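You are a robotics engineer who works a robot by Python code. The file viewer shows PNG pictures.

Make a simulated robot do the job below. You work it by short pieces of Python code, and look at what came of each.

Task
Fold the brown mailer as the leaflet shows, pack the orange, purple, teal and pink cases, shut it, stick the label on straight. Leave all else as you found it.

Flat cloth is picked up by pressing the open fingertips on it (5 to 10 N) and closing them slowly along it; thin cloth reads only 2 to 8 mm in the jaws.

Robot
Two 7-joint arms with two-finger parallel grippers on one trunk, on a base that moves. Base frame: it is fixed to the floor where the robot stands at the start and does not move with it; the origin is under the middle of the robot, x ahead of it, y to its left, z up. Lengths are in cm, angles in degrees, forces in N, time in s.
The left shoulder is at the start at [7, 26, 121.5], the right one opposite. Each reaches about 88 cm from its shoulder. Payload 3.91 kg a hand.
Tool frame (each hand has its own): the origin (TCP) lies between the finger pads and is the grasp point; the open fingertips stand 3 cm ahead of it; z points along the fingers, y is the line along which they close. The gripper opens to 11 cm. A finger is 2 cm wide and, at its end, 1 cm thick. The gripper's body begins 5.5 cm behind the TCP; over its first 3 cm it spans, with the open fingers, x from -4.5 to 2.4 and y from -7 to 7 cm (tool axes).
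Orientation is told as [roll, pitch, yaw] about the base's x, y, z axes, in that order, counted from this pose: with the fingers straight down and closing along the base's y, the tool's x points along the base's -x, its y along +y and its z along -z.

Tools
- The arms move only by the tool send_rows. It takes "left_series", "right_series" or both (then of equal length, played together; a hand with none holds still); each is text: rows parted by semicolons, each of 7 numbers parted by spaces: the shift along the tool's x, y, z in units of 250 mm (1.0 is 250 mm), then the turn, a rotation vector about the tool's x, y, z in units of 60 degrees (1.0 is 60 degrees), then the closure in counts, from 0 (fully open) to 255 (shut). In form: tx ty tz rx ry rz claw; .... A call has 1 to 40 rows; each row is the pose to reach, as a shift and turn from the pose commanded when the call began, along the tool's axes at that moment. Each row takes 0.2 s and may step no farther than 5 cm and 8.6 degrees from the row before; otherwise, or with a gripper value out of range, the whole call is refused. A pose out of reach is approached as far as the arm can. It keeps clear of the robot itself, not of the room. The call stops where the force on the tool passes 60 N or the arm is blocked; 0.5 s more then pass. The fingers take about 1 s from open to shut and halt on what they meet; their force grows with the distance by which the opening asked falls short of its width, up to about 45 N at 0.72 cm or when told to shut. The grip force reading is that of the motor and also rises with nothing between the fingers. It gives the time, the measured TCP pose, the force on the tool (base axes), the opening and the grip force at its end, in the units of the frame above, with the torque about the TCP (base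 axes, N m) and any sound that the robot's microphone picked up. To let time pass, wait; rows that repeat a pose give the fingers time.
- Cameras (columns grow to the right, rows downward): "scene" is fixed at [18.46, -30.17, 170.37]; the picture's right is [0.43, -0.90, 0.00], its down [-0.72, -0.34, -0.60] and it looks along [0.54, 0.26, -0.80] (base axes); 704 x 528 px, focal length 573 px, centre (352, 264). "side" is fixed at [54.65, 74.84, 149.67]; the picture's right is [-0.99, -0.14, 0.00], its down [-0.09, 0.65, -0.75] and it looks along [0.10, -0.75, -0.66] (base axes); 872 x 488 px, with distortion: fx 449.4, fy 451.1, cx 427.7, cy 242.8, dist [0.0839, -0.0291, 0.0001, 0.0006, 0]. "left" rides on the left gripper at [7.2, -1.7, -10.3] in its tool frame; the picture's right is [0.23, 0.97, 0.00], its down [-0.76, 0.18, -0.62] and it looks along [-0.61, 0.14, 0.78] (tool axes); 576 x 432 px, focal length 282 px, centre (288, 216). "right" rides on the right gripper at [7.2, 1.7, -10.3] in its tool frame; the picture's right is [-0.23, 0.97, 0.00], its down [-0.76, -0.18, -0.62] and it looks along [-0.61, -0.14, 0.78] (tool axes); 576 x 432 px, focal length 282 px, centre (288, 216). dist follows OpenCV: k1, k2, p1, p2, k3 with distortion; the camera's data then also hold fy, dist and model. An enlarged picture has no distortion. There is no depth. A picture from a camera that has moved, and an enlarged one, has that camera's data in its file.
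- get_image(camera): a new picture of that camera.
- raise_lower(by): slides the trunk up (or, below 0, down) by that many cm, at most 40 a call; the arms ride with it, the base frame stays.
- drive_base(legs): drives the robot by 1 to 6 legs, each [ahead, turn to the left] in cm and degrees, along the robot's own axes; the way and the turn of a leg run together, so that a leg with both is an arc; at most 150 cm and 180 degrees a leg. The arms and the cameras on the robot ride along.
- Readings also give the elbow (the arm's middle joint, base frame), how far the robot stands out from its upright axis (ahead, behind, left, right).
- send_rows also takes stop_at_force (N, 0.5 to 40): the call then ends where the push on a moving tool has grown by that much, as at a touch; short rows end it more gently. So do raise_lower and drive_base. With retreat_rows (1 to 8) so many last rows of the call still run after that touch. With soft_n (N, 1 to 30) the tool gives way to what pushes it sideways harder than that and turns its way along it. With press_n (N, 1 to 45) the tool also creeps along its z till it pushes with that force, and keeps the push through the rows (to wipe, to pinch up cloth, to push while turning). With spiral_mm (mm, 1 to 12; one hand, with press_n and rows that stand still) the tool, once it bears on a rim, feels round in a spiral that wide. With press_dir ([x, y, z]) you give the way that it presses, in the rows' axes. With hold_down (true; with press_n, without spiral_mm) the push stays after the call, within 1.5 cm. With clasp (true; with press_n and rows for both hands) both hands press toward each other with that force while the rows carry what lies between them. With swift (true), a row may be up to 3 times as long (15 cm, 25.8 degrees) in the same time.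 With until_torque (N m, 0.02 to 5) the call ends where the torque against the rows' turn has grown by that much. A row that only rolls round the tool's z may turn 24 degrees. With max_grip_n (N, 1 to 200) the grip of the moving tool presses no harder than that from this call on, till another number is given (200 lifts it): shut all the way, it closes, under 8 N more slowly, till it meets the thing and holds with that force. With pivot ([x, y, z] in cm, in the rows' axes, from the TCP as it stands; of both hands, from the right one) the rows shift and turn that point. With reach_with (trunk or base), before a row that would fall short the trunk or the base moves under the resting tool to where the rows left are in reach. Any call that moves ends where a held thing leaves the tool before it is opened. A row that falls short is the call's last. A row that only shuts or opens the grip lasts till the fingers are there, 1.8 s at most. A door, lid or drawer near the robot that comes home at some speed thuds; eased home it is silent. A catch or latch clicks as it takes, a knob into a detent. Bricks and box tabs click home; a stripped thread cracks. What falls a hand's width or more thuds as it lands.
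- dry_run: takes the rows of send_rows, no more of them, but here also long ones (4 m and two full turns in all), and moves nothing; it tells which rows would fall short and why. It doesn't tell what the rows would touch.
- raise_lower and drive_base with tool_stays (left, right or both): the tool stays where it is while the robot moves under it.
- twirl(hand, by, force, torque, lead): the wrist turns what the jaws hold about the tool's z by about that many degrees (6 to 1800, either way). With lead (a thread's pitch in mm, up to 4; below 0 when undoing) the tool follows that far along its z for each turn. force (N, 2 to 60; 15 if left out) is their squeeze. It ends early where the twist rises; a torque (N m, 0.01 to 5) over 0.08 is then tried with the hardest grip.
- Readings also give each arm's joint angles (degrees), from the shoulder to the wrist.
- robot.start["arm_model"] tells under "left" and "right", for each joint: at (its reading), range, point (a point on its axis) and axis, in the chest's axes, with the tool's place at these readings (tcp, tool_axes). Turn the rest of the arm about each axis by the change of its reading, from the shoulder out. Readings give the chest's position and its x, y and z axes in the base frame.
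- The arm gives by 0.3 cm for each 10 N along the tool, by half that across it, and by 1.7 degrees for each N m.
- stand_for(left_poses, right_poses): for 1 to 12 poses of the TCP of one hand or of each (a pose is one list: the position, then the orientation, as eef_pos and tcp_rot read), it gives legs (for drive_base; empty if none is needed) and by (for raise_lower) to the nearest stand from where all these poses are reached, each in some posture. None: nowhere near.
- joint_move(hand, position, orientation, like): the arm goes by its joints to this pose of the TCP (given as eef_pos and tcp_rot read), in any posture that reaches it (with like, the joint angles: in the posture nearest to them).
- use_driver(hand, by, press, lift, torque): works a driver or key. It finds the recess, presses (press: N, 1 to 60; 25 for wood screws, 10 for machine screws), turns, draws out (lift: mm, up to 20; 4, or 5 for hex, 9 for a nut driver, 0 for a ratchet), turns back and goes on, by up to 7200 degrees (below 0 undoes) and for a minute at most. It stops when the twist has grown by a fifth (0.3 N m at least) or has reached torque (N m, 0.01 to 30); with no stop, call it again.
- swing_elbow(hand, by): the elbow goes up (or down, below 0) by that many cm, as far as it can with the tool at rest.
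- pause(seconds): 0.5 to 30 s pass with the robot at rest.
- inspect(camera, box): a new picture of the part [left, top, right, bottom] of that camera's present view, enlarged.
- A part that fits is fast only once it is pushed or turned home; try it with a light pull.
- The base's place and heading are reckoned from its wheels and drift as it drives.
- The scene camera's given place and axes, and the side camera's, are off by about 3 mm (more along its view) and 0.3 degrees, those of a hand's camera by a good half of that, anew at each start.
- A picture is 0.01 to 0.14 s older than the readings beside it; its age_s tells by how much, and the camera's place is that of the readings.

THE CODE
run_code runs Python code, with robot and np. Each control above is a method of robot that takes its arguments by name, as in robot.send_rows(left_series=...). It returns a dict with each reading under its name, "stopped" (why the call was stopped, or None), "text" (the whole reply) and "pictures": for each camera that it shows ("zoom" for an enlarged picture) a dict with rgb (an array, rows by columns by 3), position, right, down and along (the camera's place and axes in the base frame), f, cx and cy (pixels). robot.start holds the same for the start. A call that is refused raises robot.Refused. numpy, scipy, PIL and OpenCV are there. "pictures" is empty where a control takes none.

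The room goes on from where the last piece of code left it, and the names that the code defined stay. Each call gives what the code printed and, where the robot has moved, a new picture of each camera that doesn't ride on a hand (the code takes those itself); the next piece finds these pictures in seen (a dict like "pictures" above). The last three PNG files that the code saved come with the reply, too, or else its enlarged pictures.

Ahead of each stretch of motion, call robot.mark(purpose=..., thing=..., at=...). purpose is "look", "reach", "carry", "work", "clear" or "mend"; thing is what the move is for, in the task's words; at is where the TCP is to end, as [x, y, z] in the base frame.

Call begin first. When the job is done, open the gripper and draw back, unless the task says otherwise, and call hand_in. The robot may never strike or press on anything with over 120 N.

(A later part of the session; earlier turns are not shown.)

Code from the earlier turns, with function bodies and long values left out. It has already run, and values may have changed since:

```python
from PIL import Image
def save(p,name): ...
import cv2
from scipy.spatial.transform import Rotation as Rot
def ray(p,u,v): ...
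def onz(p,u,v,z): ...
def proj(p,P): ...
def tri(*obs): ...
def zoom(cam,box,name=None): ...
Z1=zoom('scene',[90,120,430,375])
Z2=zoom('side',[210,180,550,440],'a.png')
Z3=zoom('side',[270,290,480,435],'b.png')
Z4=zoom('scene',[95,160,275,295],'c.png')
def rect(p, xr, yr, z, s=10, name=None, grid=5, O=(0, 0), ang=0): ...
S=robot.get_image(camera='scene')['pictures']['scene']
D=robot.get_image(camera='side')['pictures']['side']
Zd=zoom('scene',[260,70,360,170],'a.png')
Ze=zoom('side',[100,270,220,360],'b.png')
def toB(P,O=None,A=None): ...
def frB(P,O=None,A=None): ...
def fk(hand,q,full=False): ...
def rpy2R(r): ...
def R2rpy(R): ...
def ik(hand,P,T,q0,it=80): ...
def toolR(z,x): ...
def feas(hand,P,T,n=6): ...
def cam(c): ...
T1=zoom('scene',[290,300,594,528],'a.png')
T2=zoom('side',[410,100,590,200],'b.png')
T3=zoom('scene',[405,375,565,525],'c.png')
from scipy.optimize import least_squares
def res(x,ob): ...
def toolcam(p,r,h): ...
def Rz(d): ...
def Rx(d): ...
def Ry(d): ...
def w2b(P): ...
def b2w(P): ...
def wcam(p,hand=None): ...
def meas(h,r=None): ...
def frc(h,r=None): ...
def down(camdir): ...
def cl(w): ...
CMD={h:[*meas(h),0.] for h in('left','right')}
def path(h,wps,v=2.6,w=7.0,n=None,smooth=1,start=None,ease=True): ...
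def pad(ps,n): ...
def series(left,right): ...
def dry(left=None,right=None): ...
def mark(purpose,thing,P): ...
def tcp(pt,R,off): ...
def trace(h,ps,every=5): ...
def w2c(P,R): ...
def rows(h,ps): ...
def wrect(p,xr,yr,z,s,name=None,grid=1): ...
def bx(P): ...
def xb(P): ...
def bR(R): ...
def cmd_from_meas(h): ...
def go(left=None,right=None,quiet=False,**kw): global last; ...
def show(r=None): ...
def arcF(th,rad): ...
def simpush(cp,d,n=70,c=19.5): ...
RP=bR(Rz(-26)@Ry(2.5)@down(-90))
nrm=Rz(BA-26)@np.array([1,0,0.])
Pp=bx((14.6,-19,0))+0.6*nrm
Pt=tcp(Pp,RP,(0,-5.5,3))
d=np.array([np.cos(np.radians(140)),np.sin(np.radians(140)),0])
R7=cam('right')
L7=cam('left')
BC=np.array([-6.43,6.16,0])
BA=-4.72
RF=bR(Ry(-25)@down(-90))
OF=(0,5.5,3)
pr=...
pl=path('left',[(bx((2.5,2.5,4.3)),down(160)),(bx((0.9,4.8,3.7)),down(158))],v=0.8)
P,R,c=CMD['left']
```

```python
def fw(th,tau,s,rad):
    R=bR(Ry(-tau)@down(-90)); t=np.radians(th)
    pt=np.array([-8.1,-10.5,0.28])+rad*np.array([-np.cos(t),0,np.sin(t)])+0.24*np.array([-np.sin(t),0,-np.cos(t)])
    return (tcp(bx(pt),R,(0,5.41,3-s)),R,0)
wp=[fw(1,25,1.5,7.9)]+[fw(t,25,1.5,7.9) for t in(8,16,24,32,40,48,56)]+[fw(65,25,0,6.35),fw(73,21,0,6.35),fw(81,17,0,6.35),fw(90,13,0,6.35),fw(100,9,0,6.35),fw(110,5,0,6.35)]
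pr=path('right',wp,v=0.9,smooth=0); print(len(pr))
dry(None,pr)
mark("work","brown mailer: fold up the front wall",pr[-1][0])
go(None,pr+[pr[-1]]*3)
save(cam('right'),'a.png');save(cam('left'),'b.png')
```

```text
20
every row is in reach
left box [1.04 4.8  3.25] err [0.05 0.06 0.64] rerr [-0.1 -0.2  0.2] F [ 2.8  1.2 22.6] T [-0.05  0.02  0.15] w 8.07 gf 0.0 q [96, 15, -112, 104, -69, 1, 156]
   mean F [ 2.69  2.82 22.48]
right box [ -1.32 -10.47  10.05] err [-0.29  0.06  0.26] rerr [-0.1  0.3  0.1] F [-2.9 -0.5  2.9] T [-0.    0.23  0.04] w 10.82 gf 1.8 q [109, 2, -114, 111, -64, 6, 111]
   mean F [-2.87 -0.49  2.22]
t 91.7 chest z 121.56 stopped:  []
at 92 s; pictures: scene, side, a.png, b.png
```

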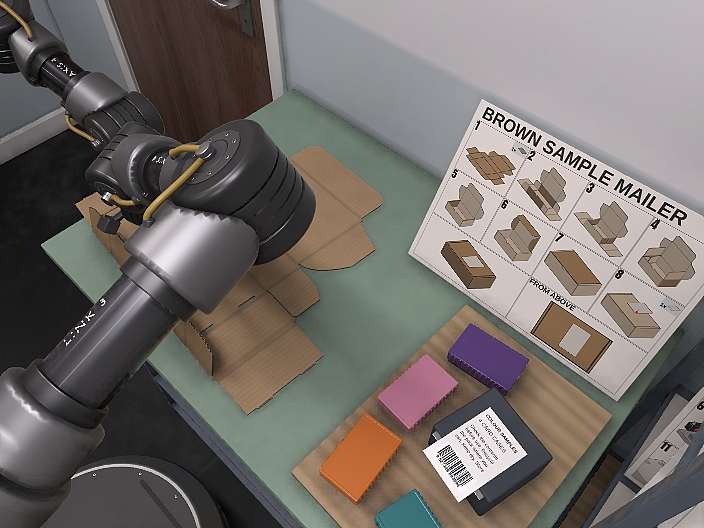

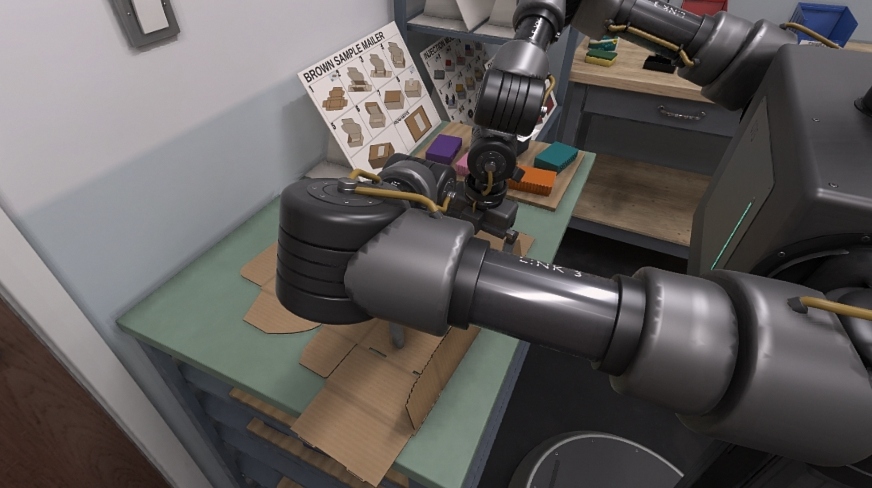

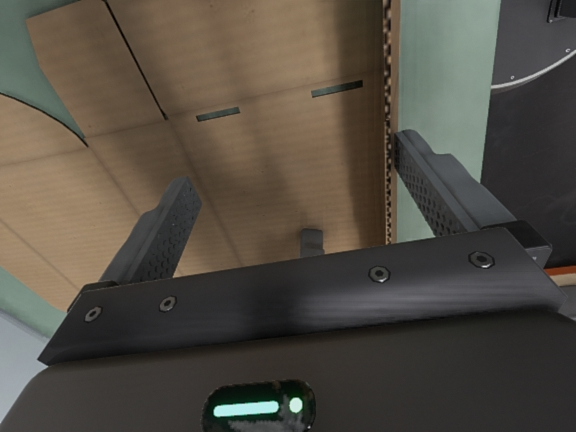

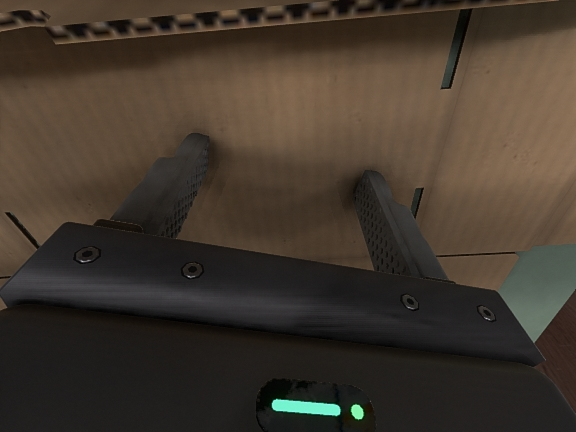

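```python
RG=bR(down(-90))
pr=path('right',[(bx((-4.5,-10.5,9.8)),bR(Ry(-2.5)@down(-90))),(bx((-8.1,-10.5,8.6)),RG)],v=1.2)
dry(None,pr)
mark("reach","brown mailer: front wall",pr[-1][0])
go(None,pr)
R8=cam('right');save(R8,'a.png');Zs=zoom('side',[360,290,520,440],'b.png');Zt=zoom('scene',[130,270,290,410],'c.png')
```

```text
every row is in reach
left box [1.04 4.8  3.25] err [0.05 0.06 0.64] rerr [-0.  -0.1  0.2] F [ 2.4  2.4 22.3] T [-0.03  0.02  0.15] w 8.07 gf 0.1 q [96, 15, -112, 104, -69, 1, 156]
right box [ -8.13 -10.56   8.82] err [-0.03 -0.06  0.22] rerr [ 0.1 -0.4 -0.3] F [-0.9 -0.2  0.3] T [ 0.01 -0.01 -0.02] w 10.79 gf 0.2 q [107, 1, -111, 120, -64, 4, 122]
t 94.0 chest z 121.73 stopped:  []
at 94 s; pictures: scene, side, a.png, b.png, c.png
```

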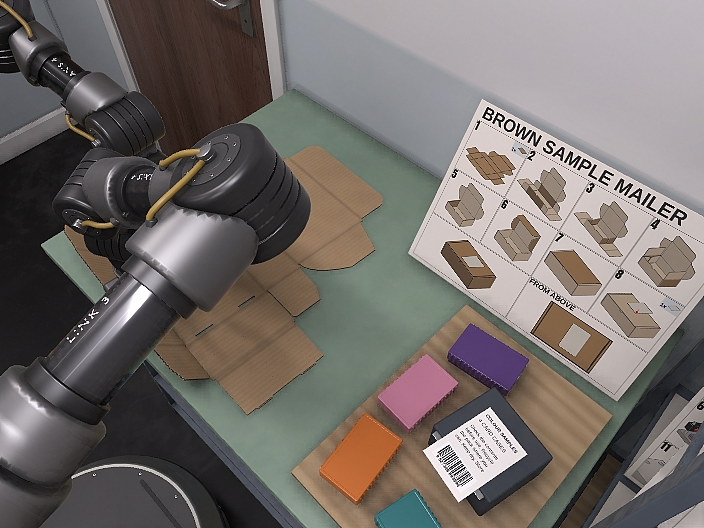

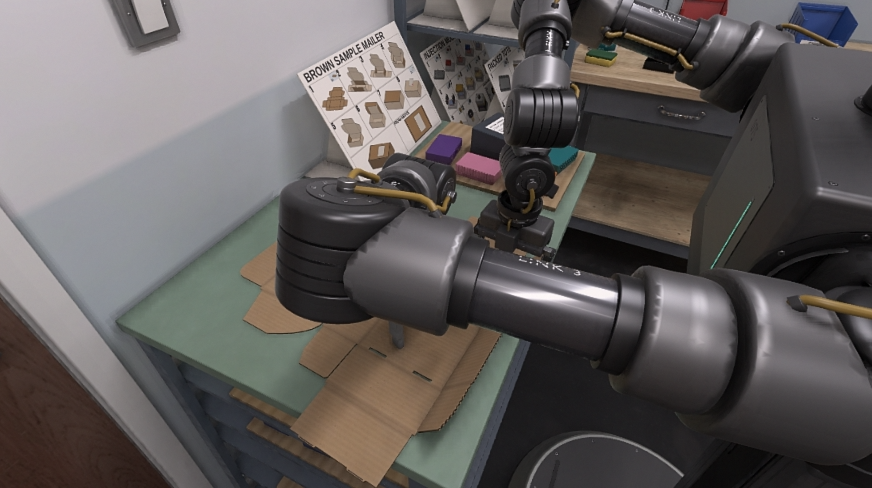

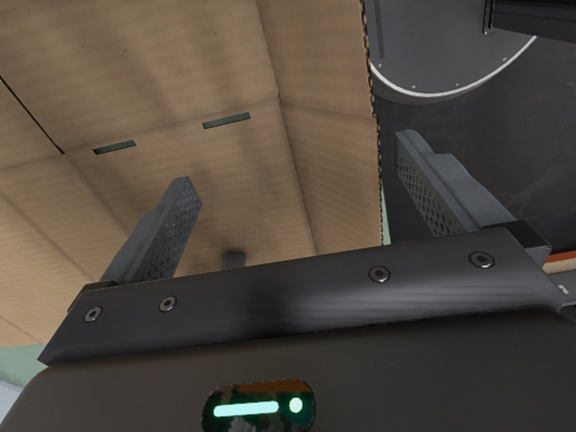

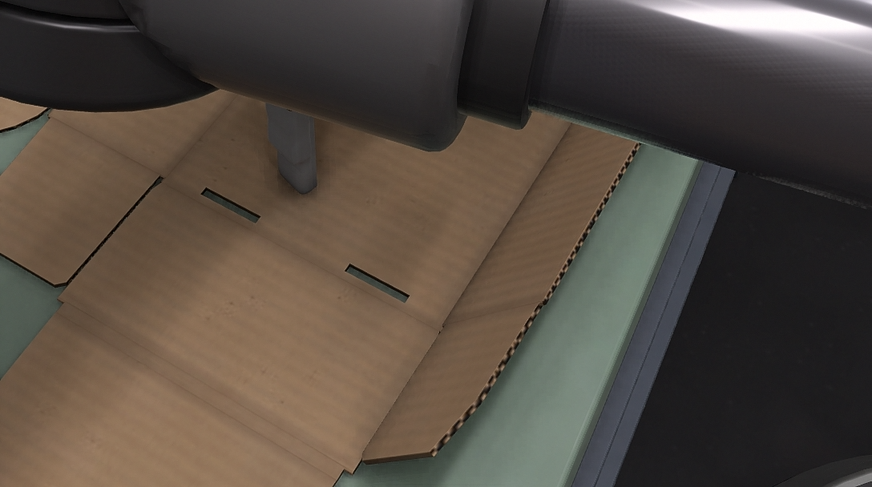

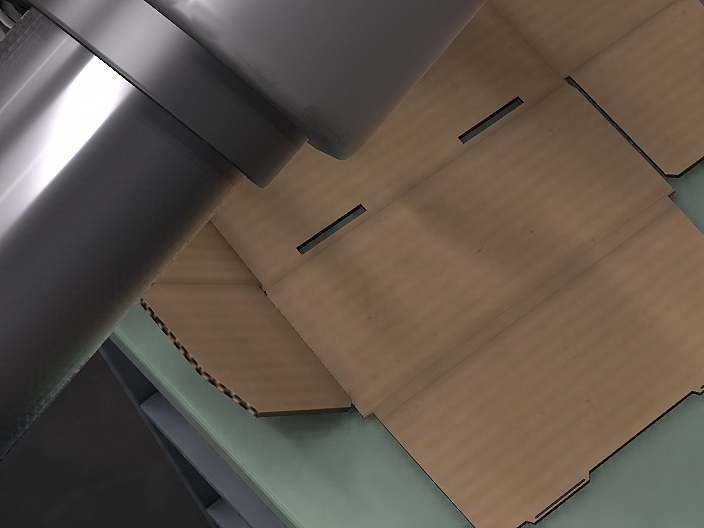

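```python
def corr(p,x):
    q=wcam(p); Rr=Rot.from_rotvec(np.radians(x[3:6])).as_matrix(); q['position']=q['position']+x[:3]
    for k in('right','down','along'): q[k]=Rr@q[k]
    return q
sc_obs=[(Z4,(7.55,28.85),(316,46)),(Z4,(-7.55,28.85),(66,203)),(Z4,(8.35,12.55),(524,196)),(Z4,(-8.35,12.55),(246,389)),(Z4,(16.0,11.75),(653,121)),(Z1,(16.0,-11.75),(533,282)),(Z1,(31.9,-11.3),(644,181)),(Z1,(31.9,11.3),(476,69)),(Z1,(8.35,-12.55),(475,338))]
sd_obs=[(Z3,(7.55,28.85),(161,322)),(Z3,(-7.55,28.85),(446,460)),(Z3,(8.35,12.55),(346,70)),(Z3,(-8.35,12.55),(628,185)),(Z3,(16.0,11.75),(234,12)),(Z2,(16.0,-11.75),(437,79)),(Z2,(31.9,-11.3),(323,47)),(Z2,(31.9,11.3),(193,162)),(Z2,(8.35,-12.55),(497,95))]
pairs=[((T1,*a),(T2,*b)) for a,b in [((418,54),(77,253)),((553,140),(143,163)),((504,209),(255,182)),((364,121),(192,274)),((317,126),(222,305)),((390,191),(282,251)),((177,262),(471,375))]]+[((T3,*a),(T2,*b)) for a,b in [((370,114),(367,131)),((501,279),(448,84)),((259,448),(628,150)),((134,266),(551,203))]]+[((Zd,266,98),(Ze,204,270))]
def rdist(a,b):
    o1,d1=ray(*a);o2,d2=ray(*b);n=np.cross(d1,d2);return (o2-o1)@n/np.linalg.norm(n)
def resc(x):
    r=[];g=x[12:14];sc=x[14]
    for ob,xx in((sc_obs,x[:6]),(sd_obs,x[6:12])):
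        for p,(a,b),uv in ob:
            r+=list((onz(corr(p,xx),*uv,0.3)[:2]-[sc*a+0.07,sc*b-0.14])/0.08)
        r+=list((xx[:3]-[*g,0])/[.4,.4,.5])+list(xx[3:]/[.3,.3,.4])
    for a,b in pairs: r.append(rdist((corr(a[0],x[:6]),*a[1:]),(corr(b[0],x[6:12]),*b[1:]))/0.12)
    return np.r_[r,g/1.0,(sc-1)/0.004]
f=least_squares(resc,np.r_[np.zeros(14),1]); print(f.x.round(3),np.sqrt(np.mean(f.fun**2)))
CX={'scene':f.x[:6].copy(),'side':f.x[6:12].copy()}
def W(p):
    for k,pos in(('scene',S['position']),('side',D['position'])):
        if np.linalg.norm(p['position']-pos)<0.01: return corr(p,CX[k])
    return wcam(p)
def triW(*obs): return tri(*[(W(p),u,v) for p,u,v in obs])
def wrect(p,xr,yr,z,s,name=None,grid=1): return rect(W(p),xr,yr,z,s,name,grid)
# box model: panel -> (parent, hinge point, axis, outline)
PAN={'floor':(None,None,None,[(-8.1,-12.85),(8.1,-12.85),(8.1,12.85),(-8.1,12.85)]),
'front':('floor',(-8.1,0),(0,1),[(-8.1,-12.5),(-15.9,-12.5),(-15.9,12.5),(-8.1,12.5)]),
'back':('floor',(8.1,0),(0,-1),[(8.1,-12.5),(15.9,-12.5),(15.9,12.5),(8.1,12.5)]),
'lid':('back',(15.9,0),(0,-1),[(15.9,-11.75),(31.9,-11.75),(31.9,11.75),(15.9,11.75)]),
'tuck':('lid',(31.9,0),(0,-1),[(31.9,-11.3),(37.3,-11.3),(38.6,-10.8),(39.1,-9.5),(39.1,9.5),(38.6,10.8),(37.3,11.3),(31.9,11.3)])}
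for n,s in(('L',1),('R',-1)):
    PAN['ef'+n]=('front',(0,12.55*s),(s,0),[(-8.4,12.55*s),(-8.4,19.8*s),(-8.8,20.2*s),(-14.05,20.2*s),(-15.25,17.8*s),(-15.7,12.55*s)])
    PAN['eb'+n]=('back',(0,12.55*s),(s,0),[(8.4,12.55*s),(8.4,19.8*s),(8.8,20.2*s),(14.05,20.2*s),(15.25,17.8*s),(15.7,12.55*s)])
    PAN['out'+n]=('floor',(0,12.85*s),(s,0),[(-8.25,12.85*s),(-8.25,20.65*s),(8.25,20.65*s),(8.25,12.85*s)])
    PAN['top'+n]=('out'+n,(0,20.65*s),(s,0),[(-7.9,20.65*s),(-7.9,21.3*s),(7.9,21.3*s),(7.9,20.65*s)])
    PAN['in'+n]=('top'+n,(0,21.3*s),(s,0),[(-7.9,21.3*s),(-7.55,28.85*s),(-5.9,28.85*s),(-5.7,29.2*s),(-2.9,29.2*s),(-2.7,28.85*s),(2.7,28.85*s),(2.9,29.2*s),(5.7,29.2*s),(5.9,28.85*s),(7.55,28.85*s),(7.9,21.3*s)])
    PAN['fl'+n]=('lid',(0,11.75*s),(s,0),[(16.15,11.75*s),(16.6,13.5*s),(17.6,15*s),(19.7,16.9*s),(22.8,18.7*s),(28.8,18.7*s),(31.3,11.75*s)])
ANG={k:0. for k in PAN}; HZ=0.2
def ptf(k,ang=None):
    ang=ANG if ang is None else ang
    par,hp,ax,_=PAN[k]
    if par is None: return np.eye(3),np.zeros(3)
    Rp,tp=ptf(par,ang); Rr=Rot.from_rotvec(np.radians(ang[k])*np.array([*ax,0.])).as_matrix(); h=np.array([*hp,HZ])
    return Rp@Rr,Rp@(h-Rr@h)+tp
def pp(k,a,b,z=0.3,ang=None):
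    Rr,t=ptf(k,ang); return Rr@[a,b,z]+t
def overlay(p,name=None,ang=None,sc=1.5):
    im=cv2.resize(np.asarray(p['rgb']).astype(np.uint8),None,fx=sc,fy=sc,interpolation=cv2.INTER_CUBIC); q=W(p)
    for k,v in PAN.items():
        pts=np.array([bx(pp(k,*x,0.3,ang)) for x in v[3]+[v[3][0]]])
        for A_,B_ in zip(pts[:-1],pts[1:]):
            s_=np.linspace(A_,B_,12); s_=s_[(s_-q['position'])@q['along']>2]
            if len(s_)>1: cv2.polylines(im,[np.clip(proj(q,s_)*sc*8,-3e4,3e4).astype(np.int32)],False,(0,255,255),1,cv2.LINE_AA,3)
    if name: Image.fromarray(im).save(name)
    return im
def fit(obs,keys,pose=False,apply=True):
    global BC,BA
    def f(x):
        an=dict(ANG);an.update(zip(keys,x)); C=np.array([x[-3],x[-2],0]) if pose else BC; A=x[-1] if pose else BA; r=[]
        for p,k,ab,uv in obs:
            o,d=ray(W(p),*uv); X=C+Rz(A)@pp(k,*ab[:2],ab[2] if len(ab)>2 else 0.3,an)-o; r+=list(X-d*(X@d))
        return np.array(r)
    s=least_squares(f,[ANG[k] for k in keys]+([BC[0],BC[1],BA] if pose else []))
    print(dict(zip(keys+['a','b','rot'],s.x.round(2))),'res',np.linalg.norm(s.fun.reshape(-1,3),axis=1).round(2))
    if apply:
        ANG.update(zip(keys,s.x))
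        if pose: BC=np.array([s.x[-3],s.x[-2],0]);BA=float(s.x[-1])
ANG['front']=60
fit([(Zs,'floor',(8.35,12.55),(161,178)),(Zs,'floor',(-6,12.12),(408,298)),(Zt,'floor',(8.35,-12.55),(568,78)),(Zt,'floor',(-6,-12.12),(299,250)),(Zs,'efL',(-14.05,20.2),(431,450)),(Zt,'efR',(-14.05,-20.2),(258,411))],['front'],True)
overlay(Zs,'a.png',sc=1);overlay(Zt,'b.png',sc=1);overlay(R8,'c.png')
```

```text
[-0.128  0.65  -0.393 -0.127  0.069  0.072 -0.355  0.383 -0.167  0.188
 -0.016  0.206 -0.224  0.478  1.003] 0.9513879940819296
{'front': np.float64(50.75), 'a': np.float64(-6.28), 'b': np.float64(6.14), 'rot': np.float64(-4.86)} res [0.15 0.03 0.1  0.02 0.1  0.06]
at 94 s; pictures: a.png, b.png, c.png
```

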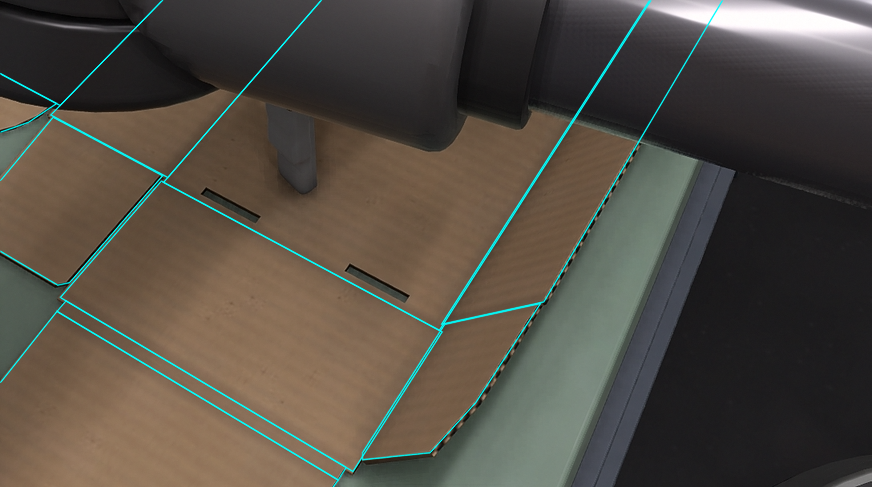

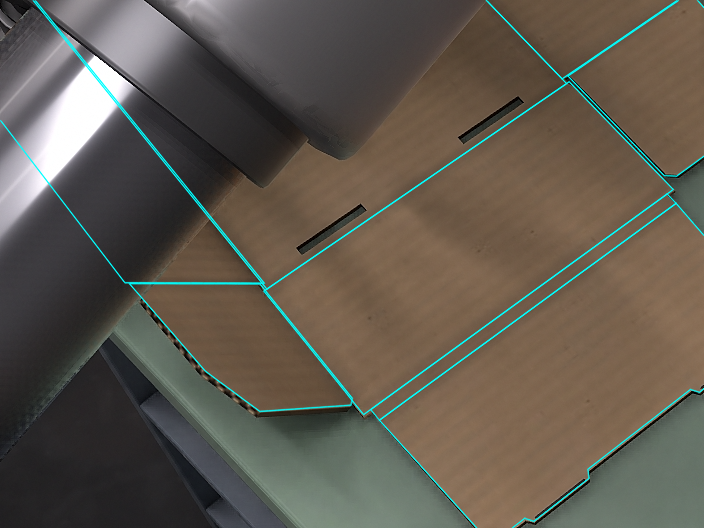

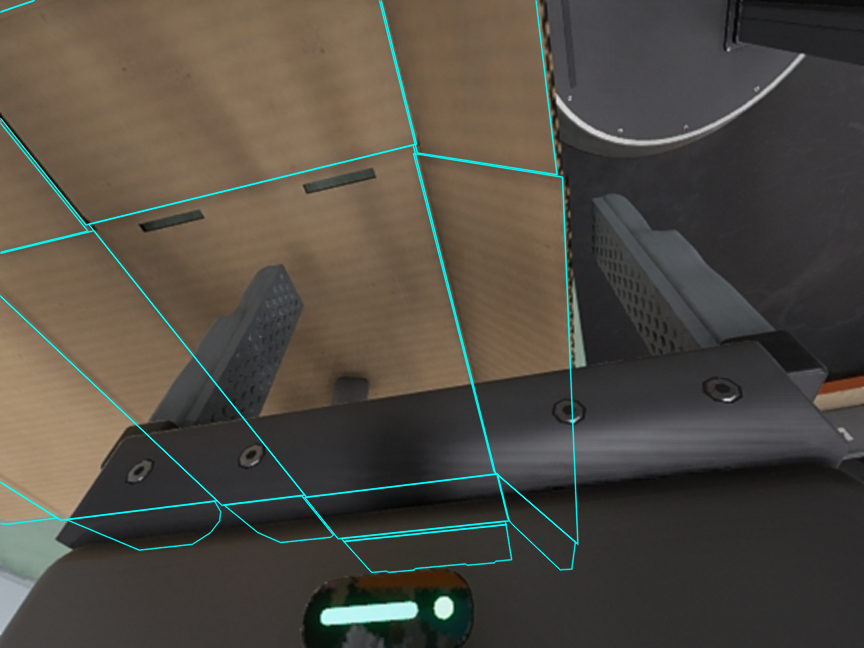

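```python
CMD['left'][0]=np.array([*meas('left')[0][:2],CMD['left'][0][2]])
pl=path('left',[(bx((1.1,4.8,4.2)),),(bx((2.6,4.8,4.2)),),(bx((3.0,4.8,3.7)),)],v=0.7)
RF=bR(Ry(-3)@down(-90));OF=(0,5.41,3)
pr=path('right',[(tcp(bx((-13.4,-10.5,5.1)),RF,OF),RF)],n=len(pl))
mark("work","brown mailer: fold up the front wall",pr[-1][0])
go(pl,pr,quiet=True)
P,R,c=CMD['left']; go([(P,R,c)]*5,press_n=22,hold_down=True)
wp=[(tcp(bx((-11,-10.5,5.7)),RF,OF),RF,0)]+[fw(t,3,0,6.35) for t in(90,100,110,120,130,139,147)]
pr=path('right',wp,v=1.0,smooth=0)
mark("work","brown mailer: fold up the front wall",pr[-1][0])
go(None,pr+[pr[-1]]*3)
R9=cam('right');Zs=zoom('side',[360,290,520,440],'b.png');Zt=zoom('scene',[130,270,290,410],'c.png');save(R9,'a.png')
```

```text
left box [2.96 4.83 3.21] err [0.01 0.05 0.62] rerr [ 0.1 -0.  -0.1] F [ 0.4  3.3 20.8] T [-0.07  0.08 -0.04] w 8.09 gf 0.1 q [96, 14, -112, 98, -69, 3, 152]
   mean F [-0.3  2.3 16.9]
right box [ -8.23 -10.45   8.35] err [-0.07  0.05 -0.03] rerr [ 0.  -0.6  0.1] F [ 0.5  0.8 -0.8] T [-0.01 -0.01  0.02] w 10.79 gf 0.1 q [107, -1, -112, 122, -64, 0, 125]
   mean F [-0.02  0.02 -0.29]
t 97.1 chest z 121.73 stopped:  []
left box [2.97 4.82 3.21] err [0.01 0.04 0.62] rerr [ 0.1 -0.1  0. ] F [ 0.8  3.3 22.3] T [-0.09  0.11  0.03] w 8.09 gf 0.1 q [96, 14, -112, 98, -69, 3, 152]
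   mean F [ 0.89  2.75 22.2 ]
right box [  2.13 -10.63   7.63] err [-0.22 -0.11  0.41] rerr [ 0.2  0.3 -0. ] F [-3.1 -0.6  7. ] T [0.01 0.51 0.05] w 10.82 gf 1.3 q [105, 3, -117, 101, -62, 8, 102]
   mean F [-2.17  0.47  8.8 ]
t 100.8 chest z 121.6 stopped:  []
at 101 s; pictures: scene, side, b.png, c.png, a.png
```

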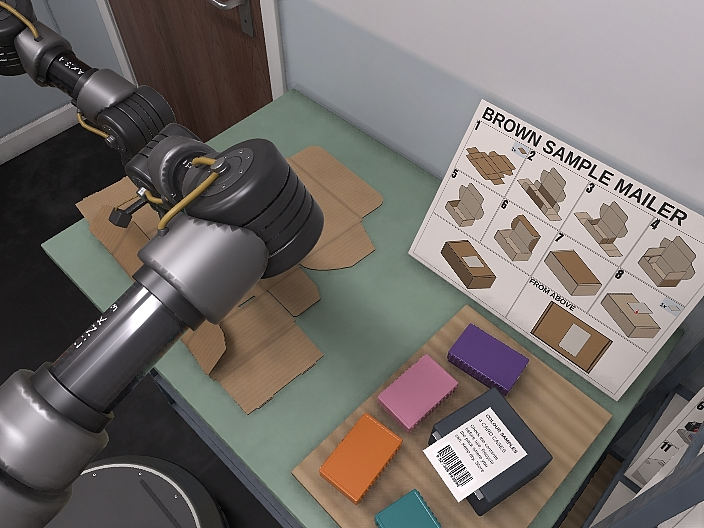

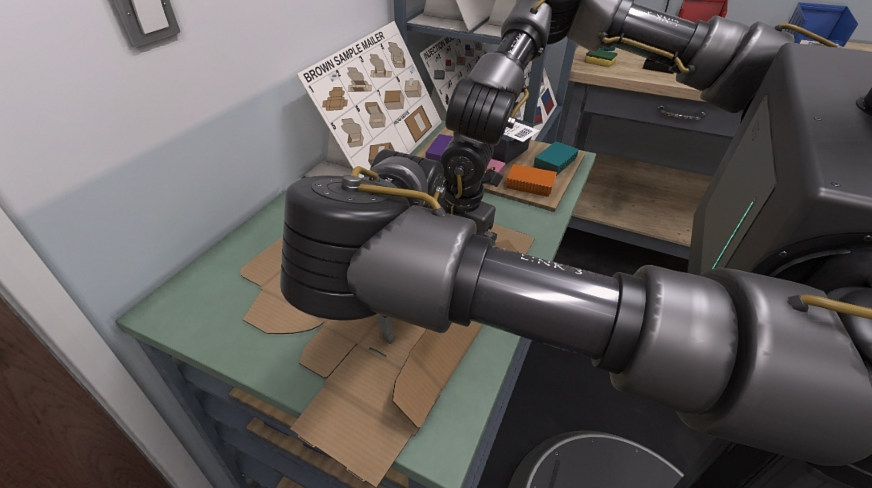

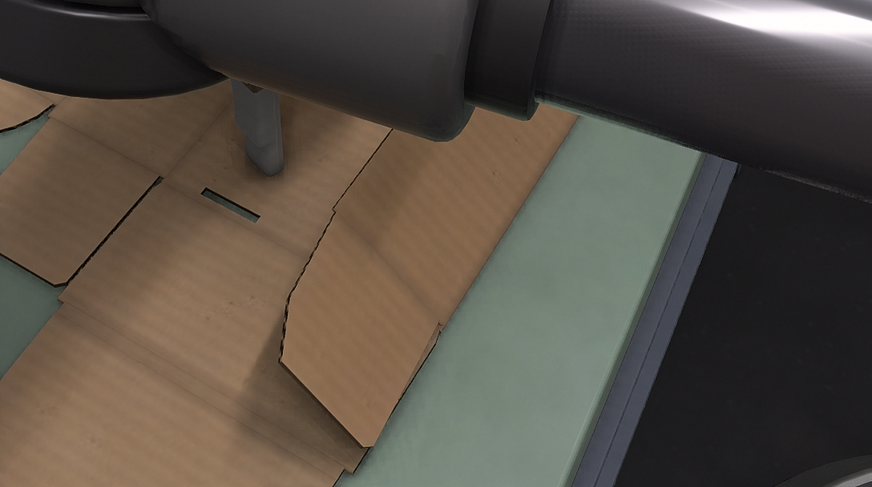

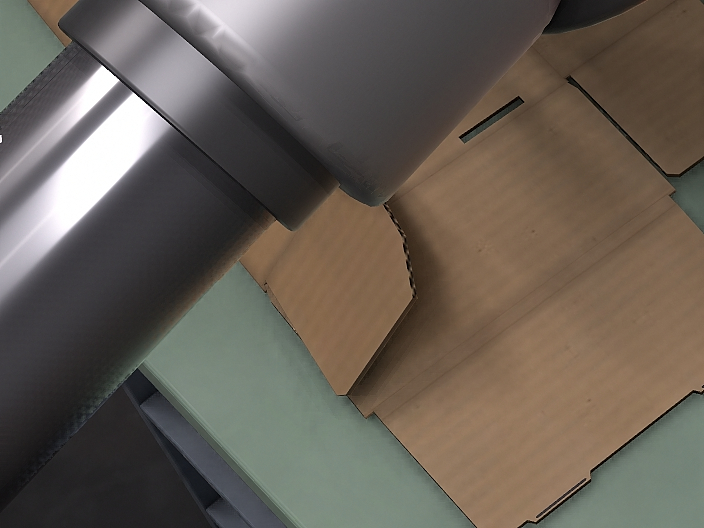

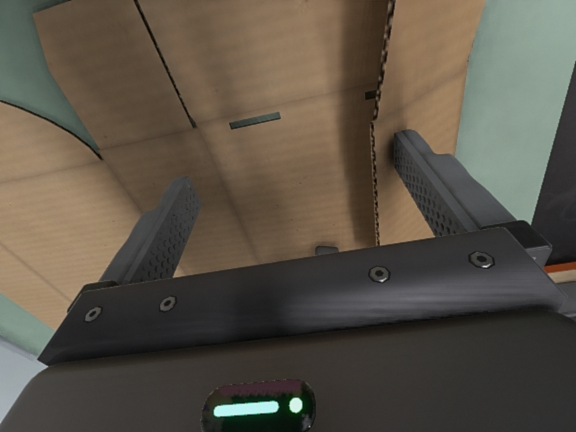

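```python
ANG['front']=140
fit([(Zs,'front',(-15.9,12.5,0.05),(333,209)),(Zs,'efL',(-14.05,20.2,0.05),(281,360)),(Zs,'efL',(-8.8,20.2,0.05),(363,446)),(Zt,'efR',(-14.05,-20.2,0.05),(412,298)),(Zt,'efR',(-8.8,-20.2,0.05),(346,395))],['front','efL','efR'])
wp=[fw(t,3,0,6.35) for t in(135,120,105,90)]+[(bx((-6.5,-10.5,8.6)),RG,0),(bx((-8.2,-10.5,7.4)),RG,0)]
pr=path('right',wp,v=1.4,smooth=0)
mark("reach","brown mailer: front wall",pr[-1][0])
go(None,pr)
R9=cam('right');Zs=zoom('side',[360,290,520,440],'b.png');Zt=zoom('scene',[130,270,290,410],'c.png');save(R9,'a.png')
```

```text
{'front': np.float64(140.5), 'efL': np.float64(-9.54), 'efR': np.float64(-9.1)} res [0.1  0.04 0.02 0.07 0.09]
left box [2.97 4.81 3.21] err [0.01 0.03 0.62] rerr [ 0.1 -0.   0. ] F [-1.6  3.4 22.5] T [-0.07  0.08 -0.04] w 8.09 gf 0.0 q [96, 14, -112, 98, -69, 3, 152]
right box [ -8.1  -10.54   7.46] err [ 0.1  -0.05  0.06] rerr [-0.1 -0.6 -0.3] F [ 0.1  0.  -0.4] T [ 0.05  0.02 -0.02] w 10.8 gf 0.0 q [105, 0, -112, 119, -64, 2, 122]
t 104.0 chest z 121.74 stopped:  []
at 104 s; pictures: scene, side, b.png, c.png, a.png
```

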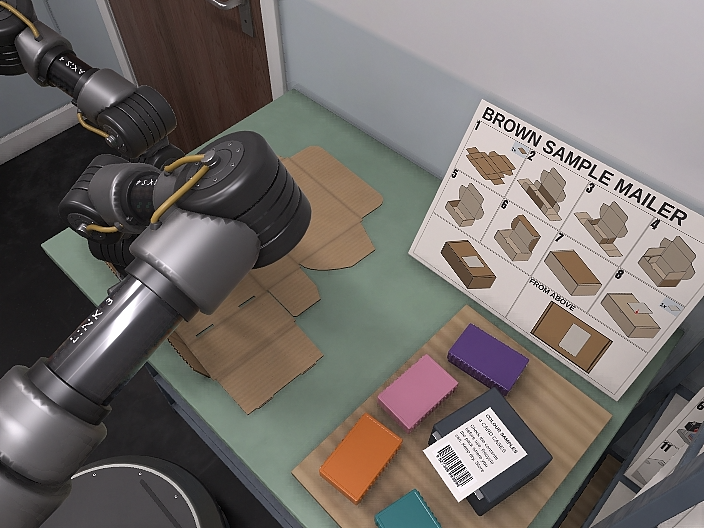

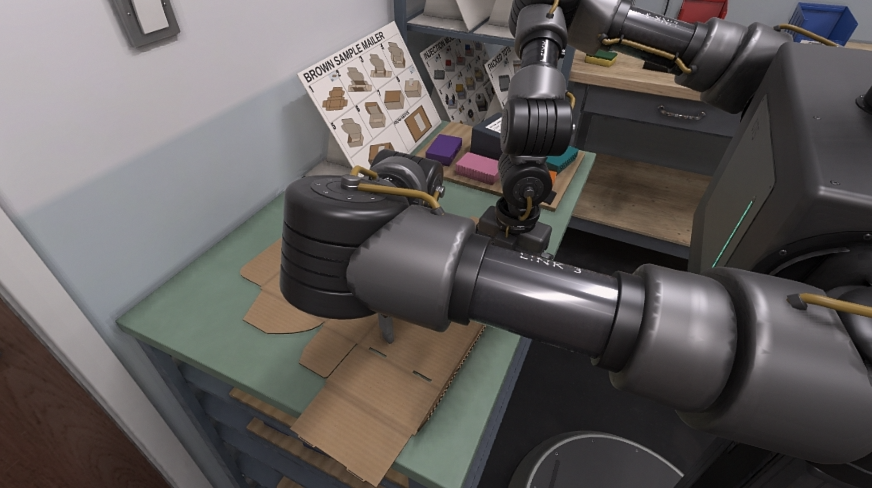

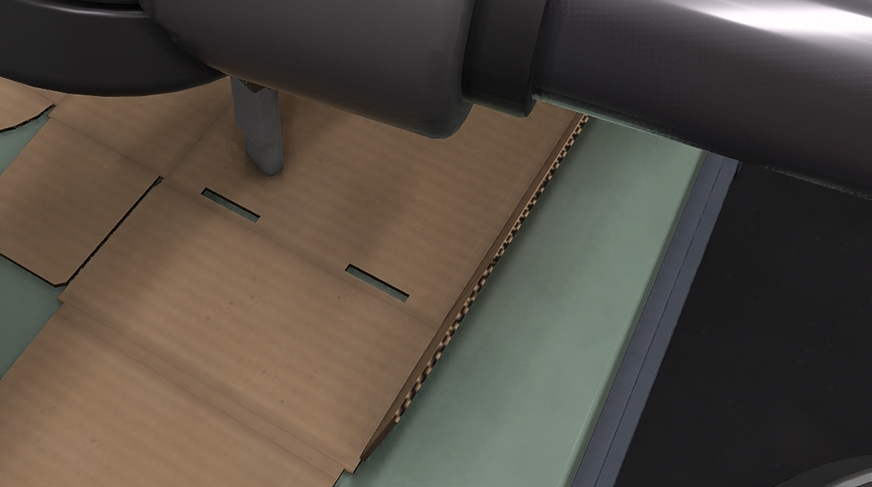

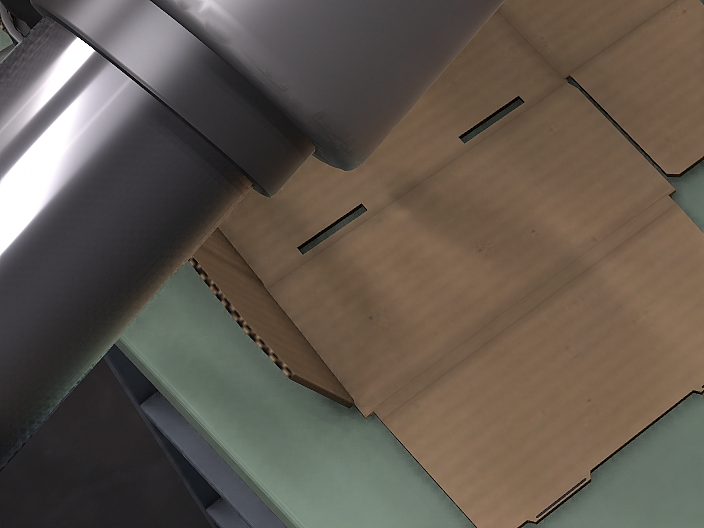

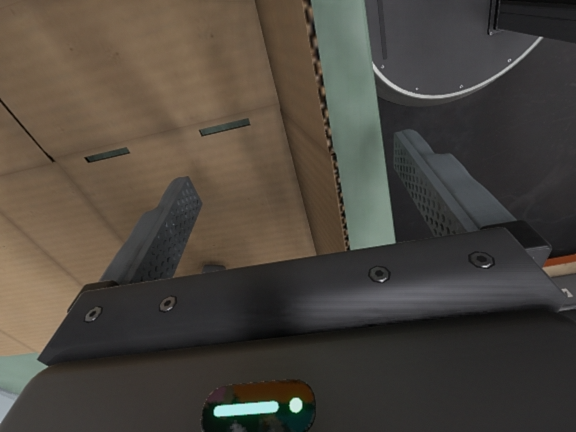

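```python
ANG.update(front=75,efL=0,efR=0)
fit([(Zs,'efL',(-14.05,20.2,0.3),(394,417)),(Zt,'efR',(-14.05,-20.2,0.3),(293,373)),(R9,'front',(-15.9,-12.5,0.3),(326,118))],['front'])
overlay(Zs,'a.png',sc=1);overlay(Zt,'b.png',sc=1);overlay(R9,'c.png')
```

```text
{'front': np.float64(70.3)} res [0.11 0.02 1.34]
at 104 s; pictures: a.png, b.png, c.png
```

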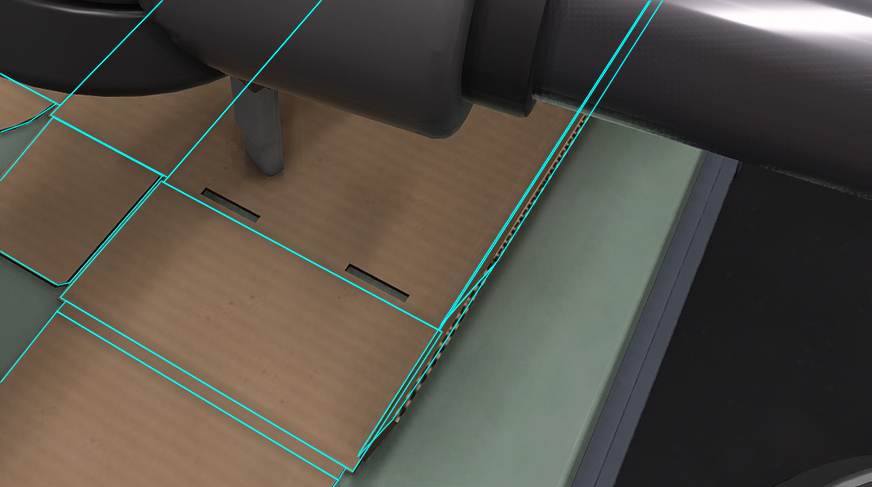

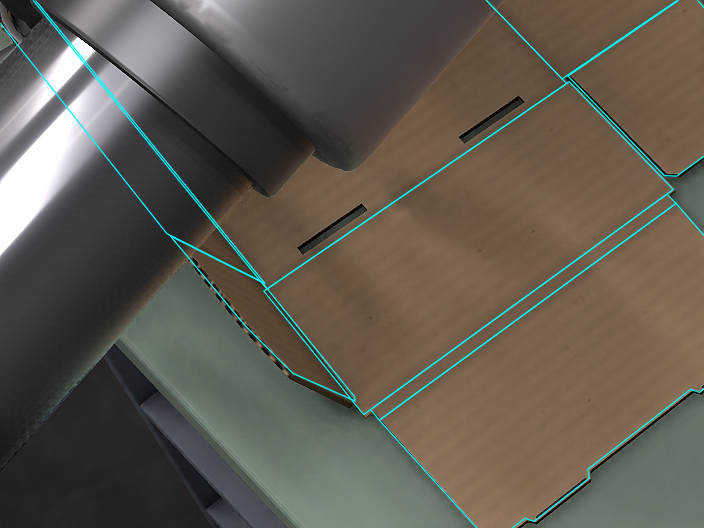

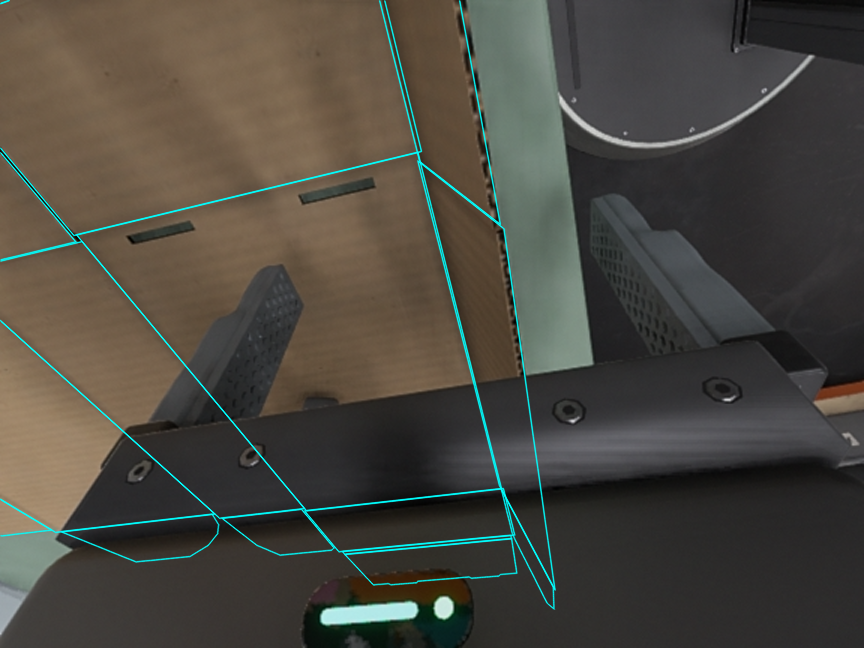

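```python
wp=[(tcp(bx((-11,-10.5,5.7)),RF,OF),RF,0)]+[fw(t,3,0,6.35) for t in(90,100,110,120,130,139,147,153,158)]
pr=path('right',wp,v=1.1,smooth=0)
mark("work","brown mailer: crease the front wall",pr[-1][0])
go(None,pr+[pr[-1]]*2)
for i in range(2):
    last=robot.pause(seconds=2); show()
Zs=zoom('side',[360,290,520,440],'b.png');Zt=zoom('scene',[130,270,290,410],'c.png')
```

```text
left box [2.97 4.82 3.21] err [0.01 0.04 0.62] rerr [ 0.  -0.2  0. ] F [ 2.1  2.2 23.7] T [-0.08  0.07 -0.01] w 8.09 gf 0.0 q [95, 14, -112, 98, -69, 2, 152]
   mean F [ 2.19  2.83 22.95]
right box [  2.82 -10.52   6.78] err [-0.12 -0.01  0.62] rerr [0.2 1.5 0.4] F [-6.1 -1.3 15. ] T [-0.03  0.96  0.09] w 10.87 gf 3.1 q [104, 3, -117, 98, -62, 9, 99]
   mean F [-7.49 -1.65 15.39]
t 107.8 chest z 121.85 stopped:  []
left box [2.97 4.82 3.21] err [0.01 0.04 0.62] rerr [ 0.  -0.2  0. ] F [ 1.5  2.9 23.3] T [-0.08  0.09 -0.01] w 8.09 gf 0.1 q [96, 14, -112, 98, -69, 2, 152]
   mean F [ 1.36  3.13 23.59]
right box [  2.84 -10.52   6.59] err [-0.1  -0.01  0.43] rerr [0.1 1.  0.2] F [-4.2 -1.5 10.9] T [-0.01  0.66  0.09] w 10.84 gf 1.7 q [104, 2, -117, 98, -62, 8, 99]
   mean F [-4.82 -1.37 11.01]
t 110.0 chest z 121.85 stopped:  []
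left box [2.97 4.82 3.21] err [0.01 0.04 0.62] rerr [ 0.1 -0.1  0. ] F [ 0.1  3.2 23.1] T [-0.03  0.06  0.  ] w 8.09 gf 0.1 q [96, 14, -112, 98, -69, 2, 152]
   mean F [ 0.82  3.11 23.63]
right box [  2.87 -10.52   6.56] err [-0.08 -0.01  0.4 ] rerr [0.1 0.9 0.3] F [-3.8 -1.6 10.4] T [0.02 0.61 0.13] w 10.84 gf 1.4 q [104, 2, -117, 98, -62, 8, 99]
   mean F [-3.77 -1.08  9.81]
t 112.0 chest z 121.68 stopped:  []
at 112 s; pictures: scene, side, b.png, c.png
```

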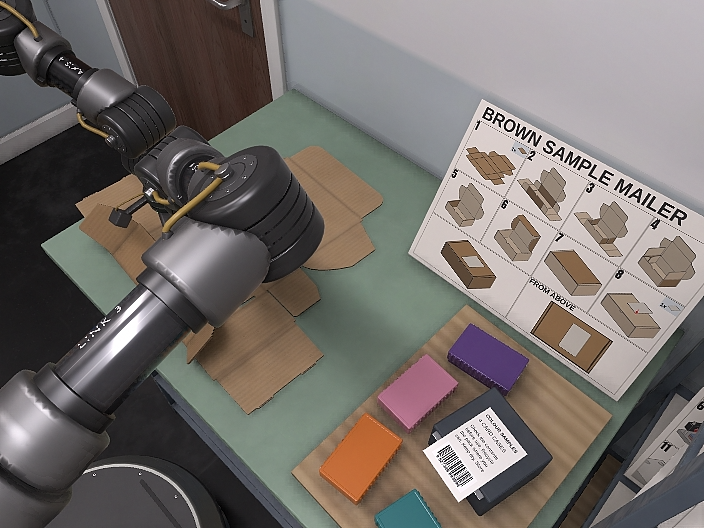

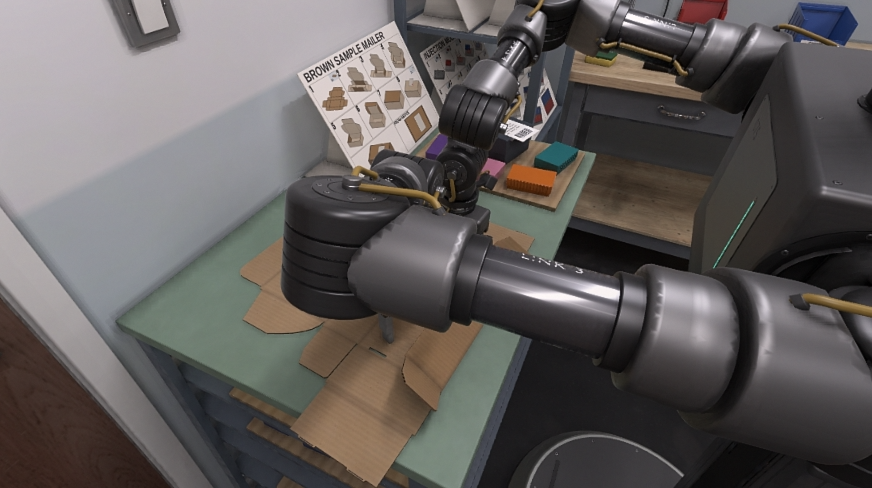

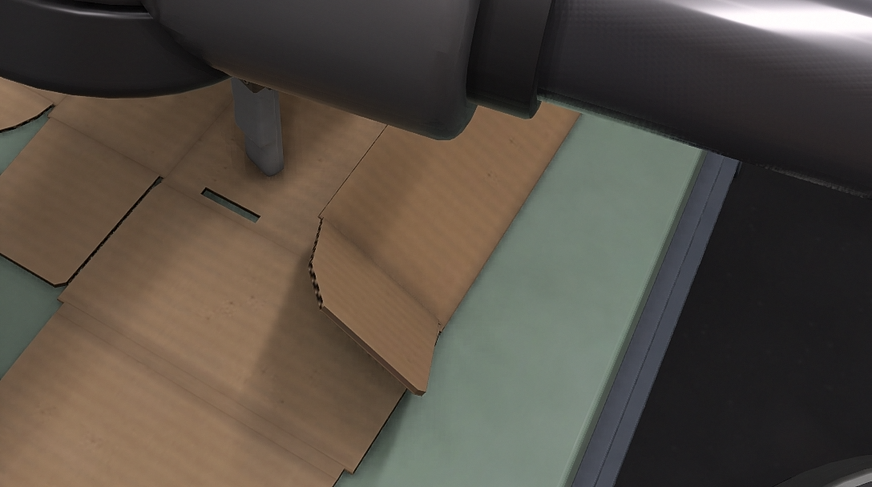

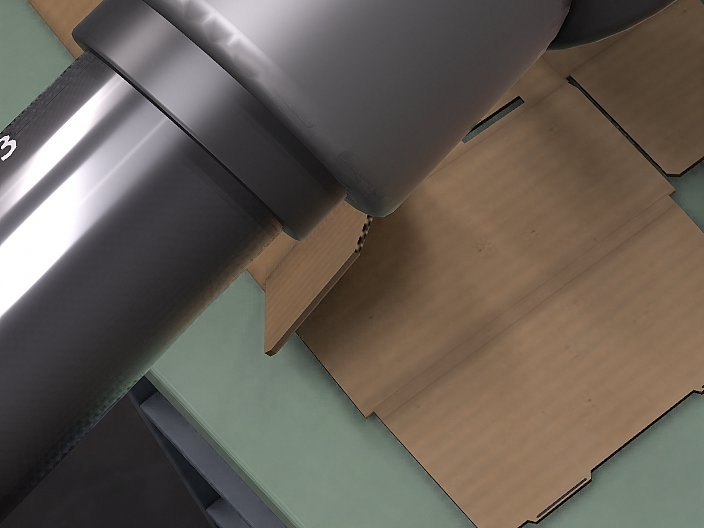

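```python
ANG.update(front=150,efL=-35,efR=-35)
fit([(Zs,'front',(-15.9,12.5,0.05),(320,216)),(Zs,'efL',(-14.05,20.2,0.05),(323,304)),(Zs,'efL',(-8.8,20.2,0.05),(417,391)),(Zt,'efR',(-14.05,-20.2,0.05),(355,250)),(Zt,'efR',(-8.8,-20.2,0.05),(269,353))],['front','efL','efR'])
wp=[fw(t,3,0,6.35) for t in(147,135,120,105,90)]+[(bx((-6.5,-10.5,8.6)),RG,0),(bx((-8.2,-10.5,7.4)),RG,0)]
pr=path('right',wp,v=1.4,smooth=0)
mark("reach","brown mailer: front wall",pr[-1][0])
go(None,pr)
R9=cam('right');Zs=zoom('side',[360,290,520,440],'b.png');Zt=zoom('scene',[130,270,290,410],'c.png');save(R9,'a.png')
```

```text
{'front': np.float64(150.61), 'efL': np.float64(-41.26), 'efR': np.float64(-40.74)} res [0.11 0.09 0.05 0.07 0.16]
left box [2.98 4.81 3.21] err [0.02 0.03 0.62] rerr [ 0.1 -0.   0. ] F [-1.3  3.5 22.9] T [-0.02  0.1   0.  ] w 8.09 gf 0.0 q [96, 14, -112, 98, -69, 3, 152]
right box [ -8.29 -10.39   7.47] err [-0.08  0.12  0.07] rerr [-0.1 -0.6 -0.1] F [-0.1 -0.1  0. ] T [0.01 0.   0.01] w 10.81 gf 0.0 q [105, 0, -112, 120, -64, 2, 122]
t 114.9 chest z 121.7 stopped:  []
at 115 s; pictures: scene, side, b.png, c.png, a.png
```

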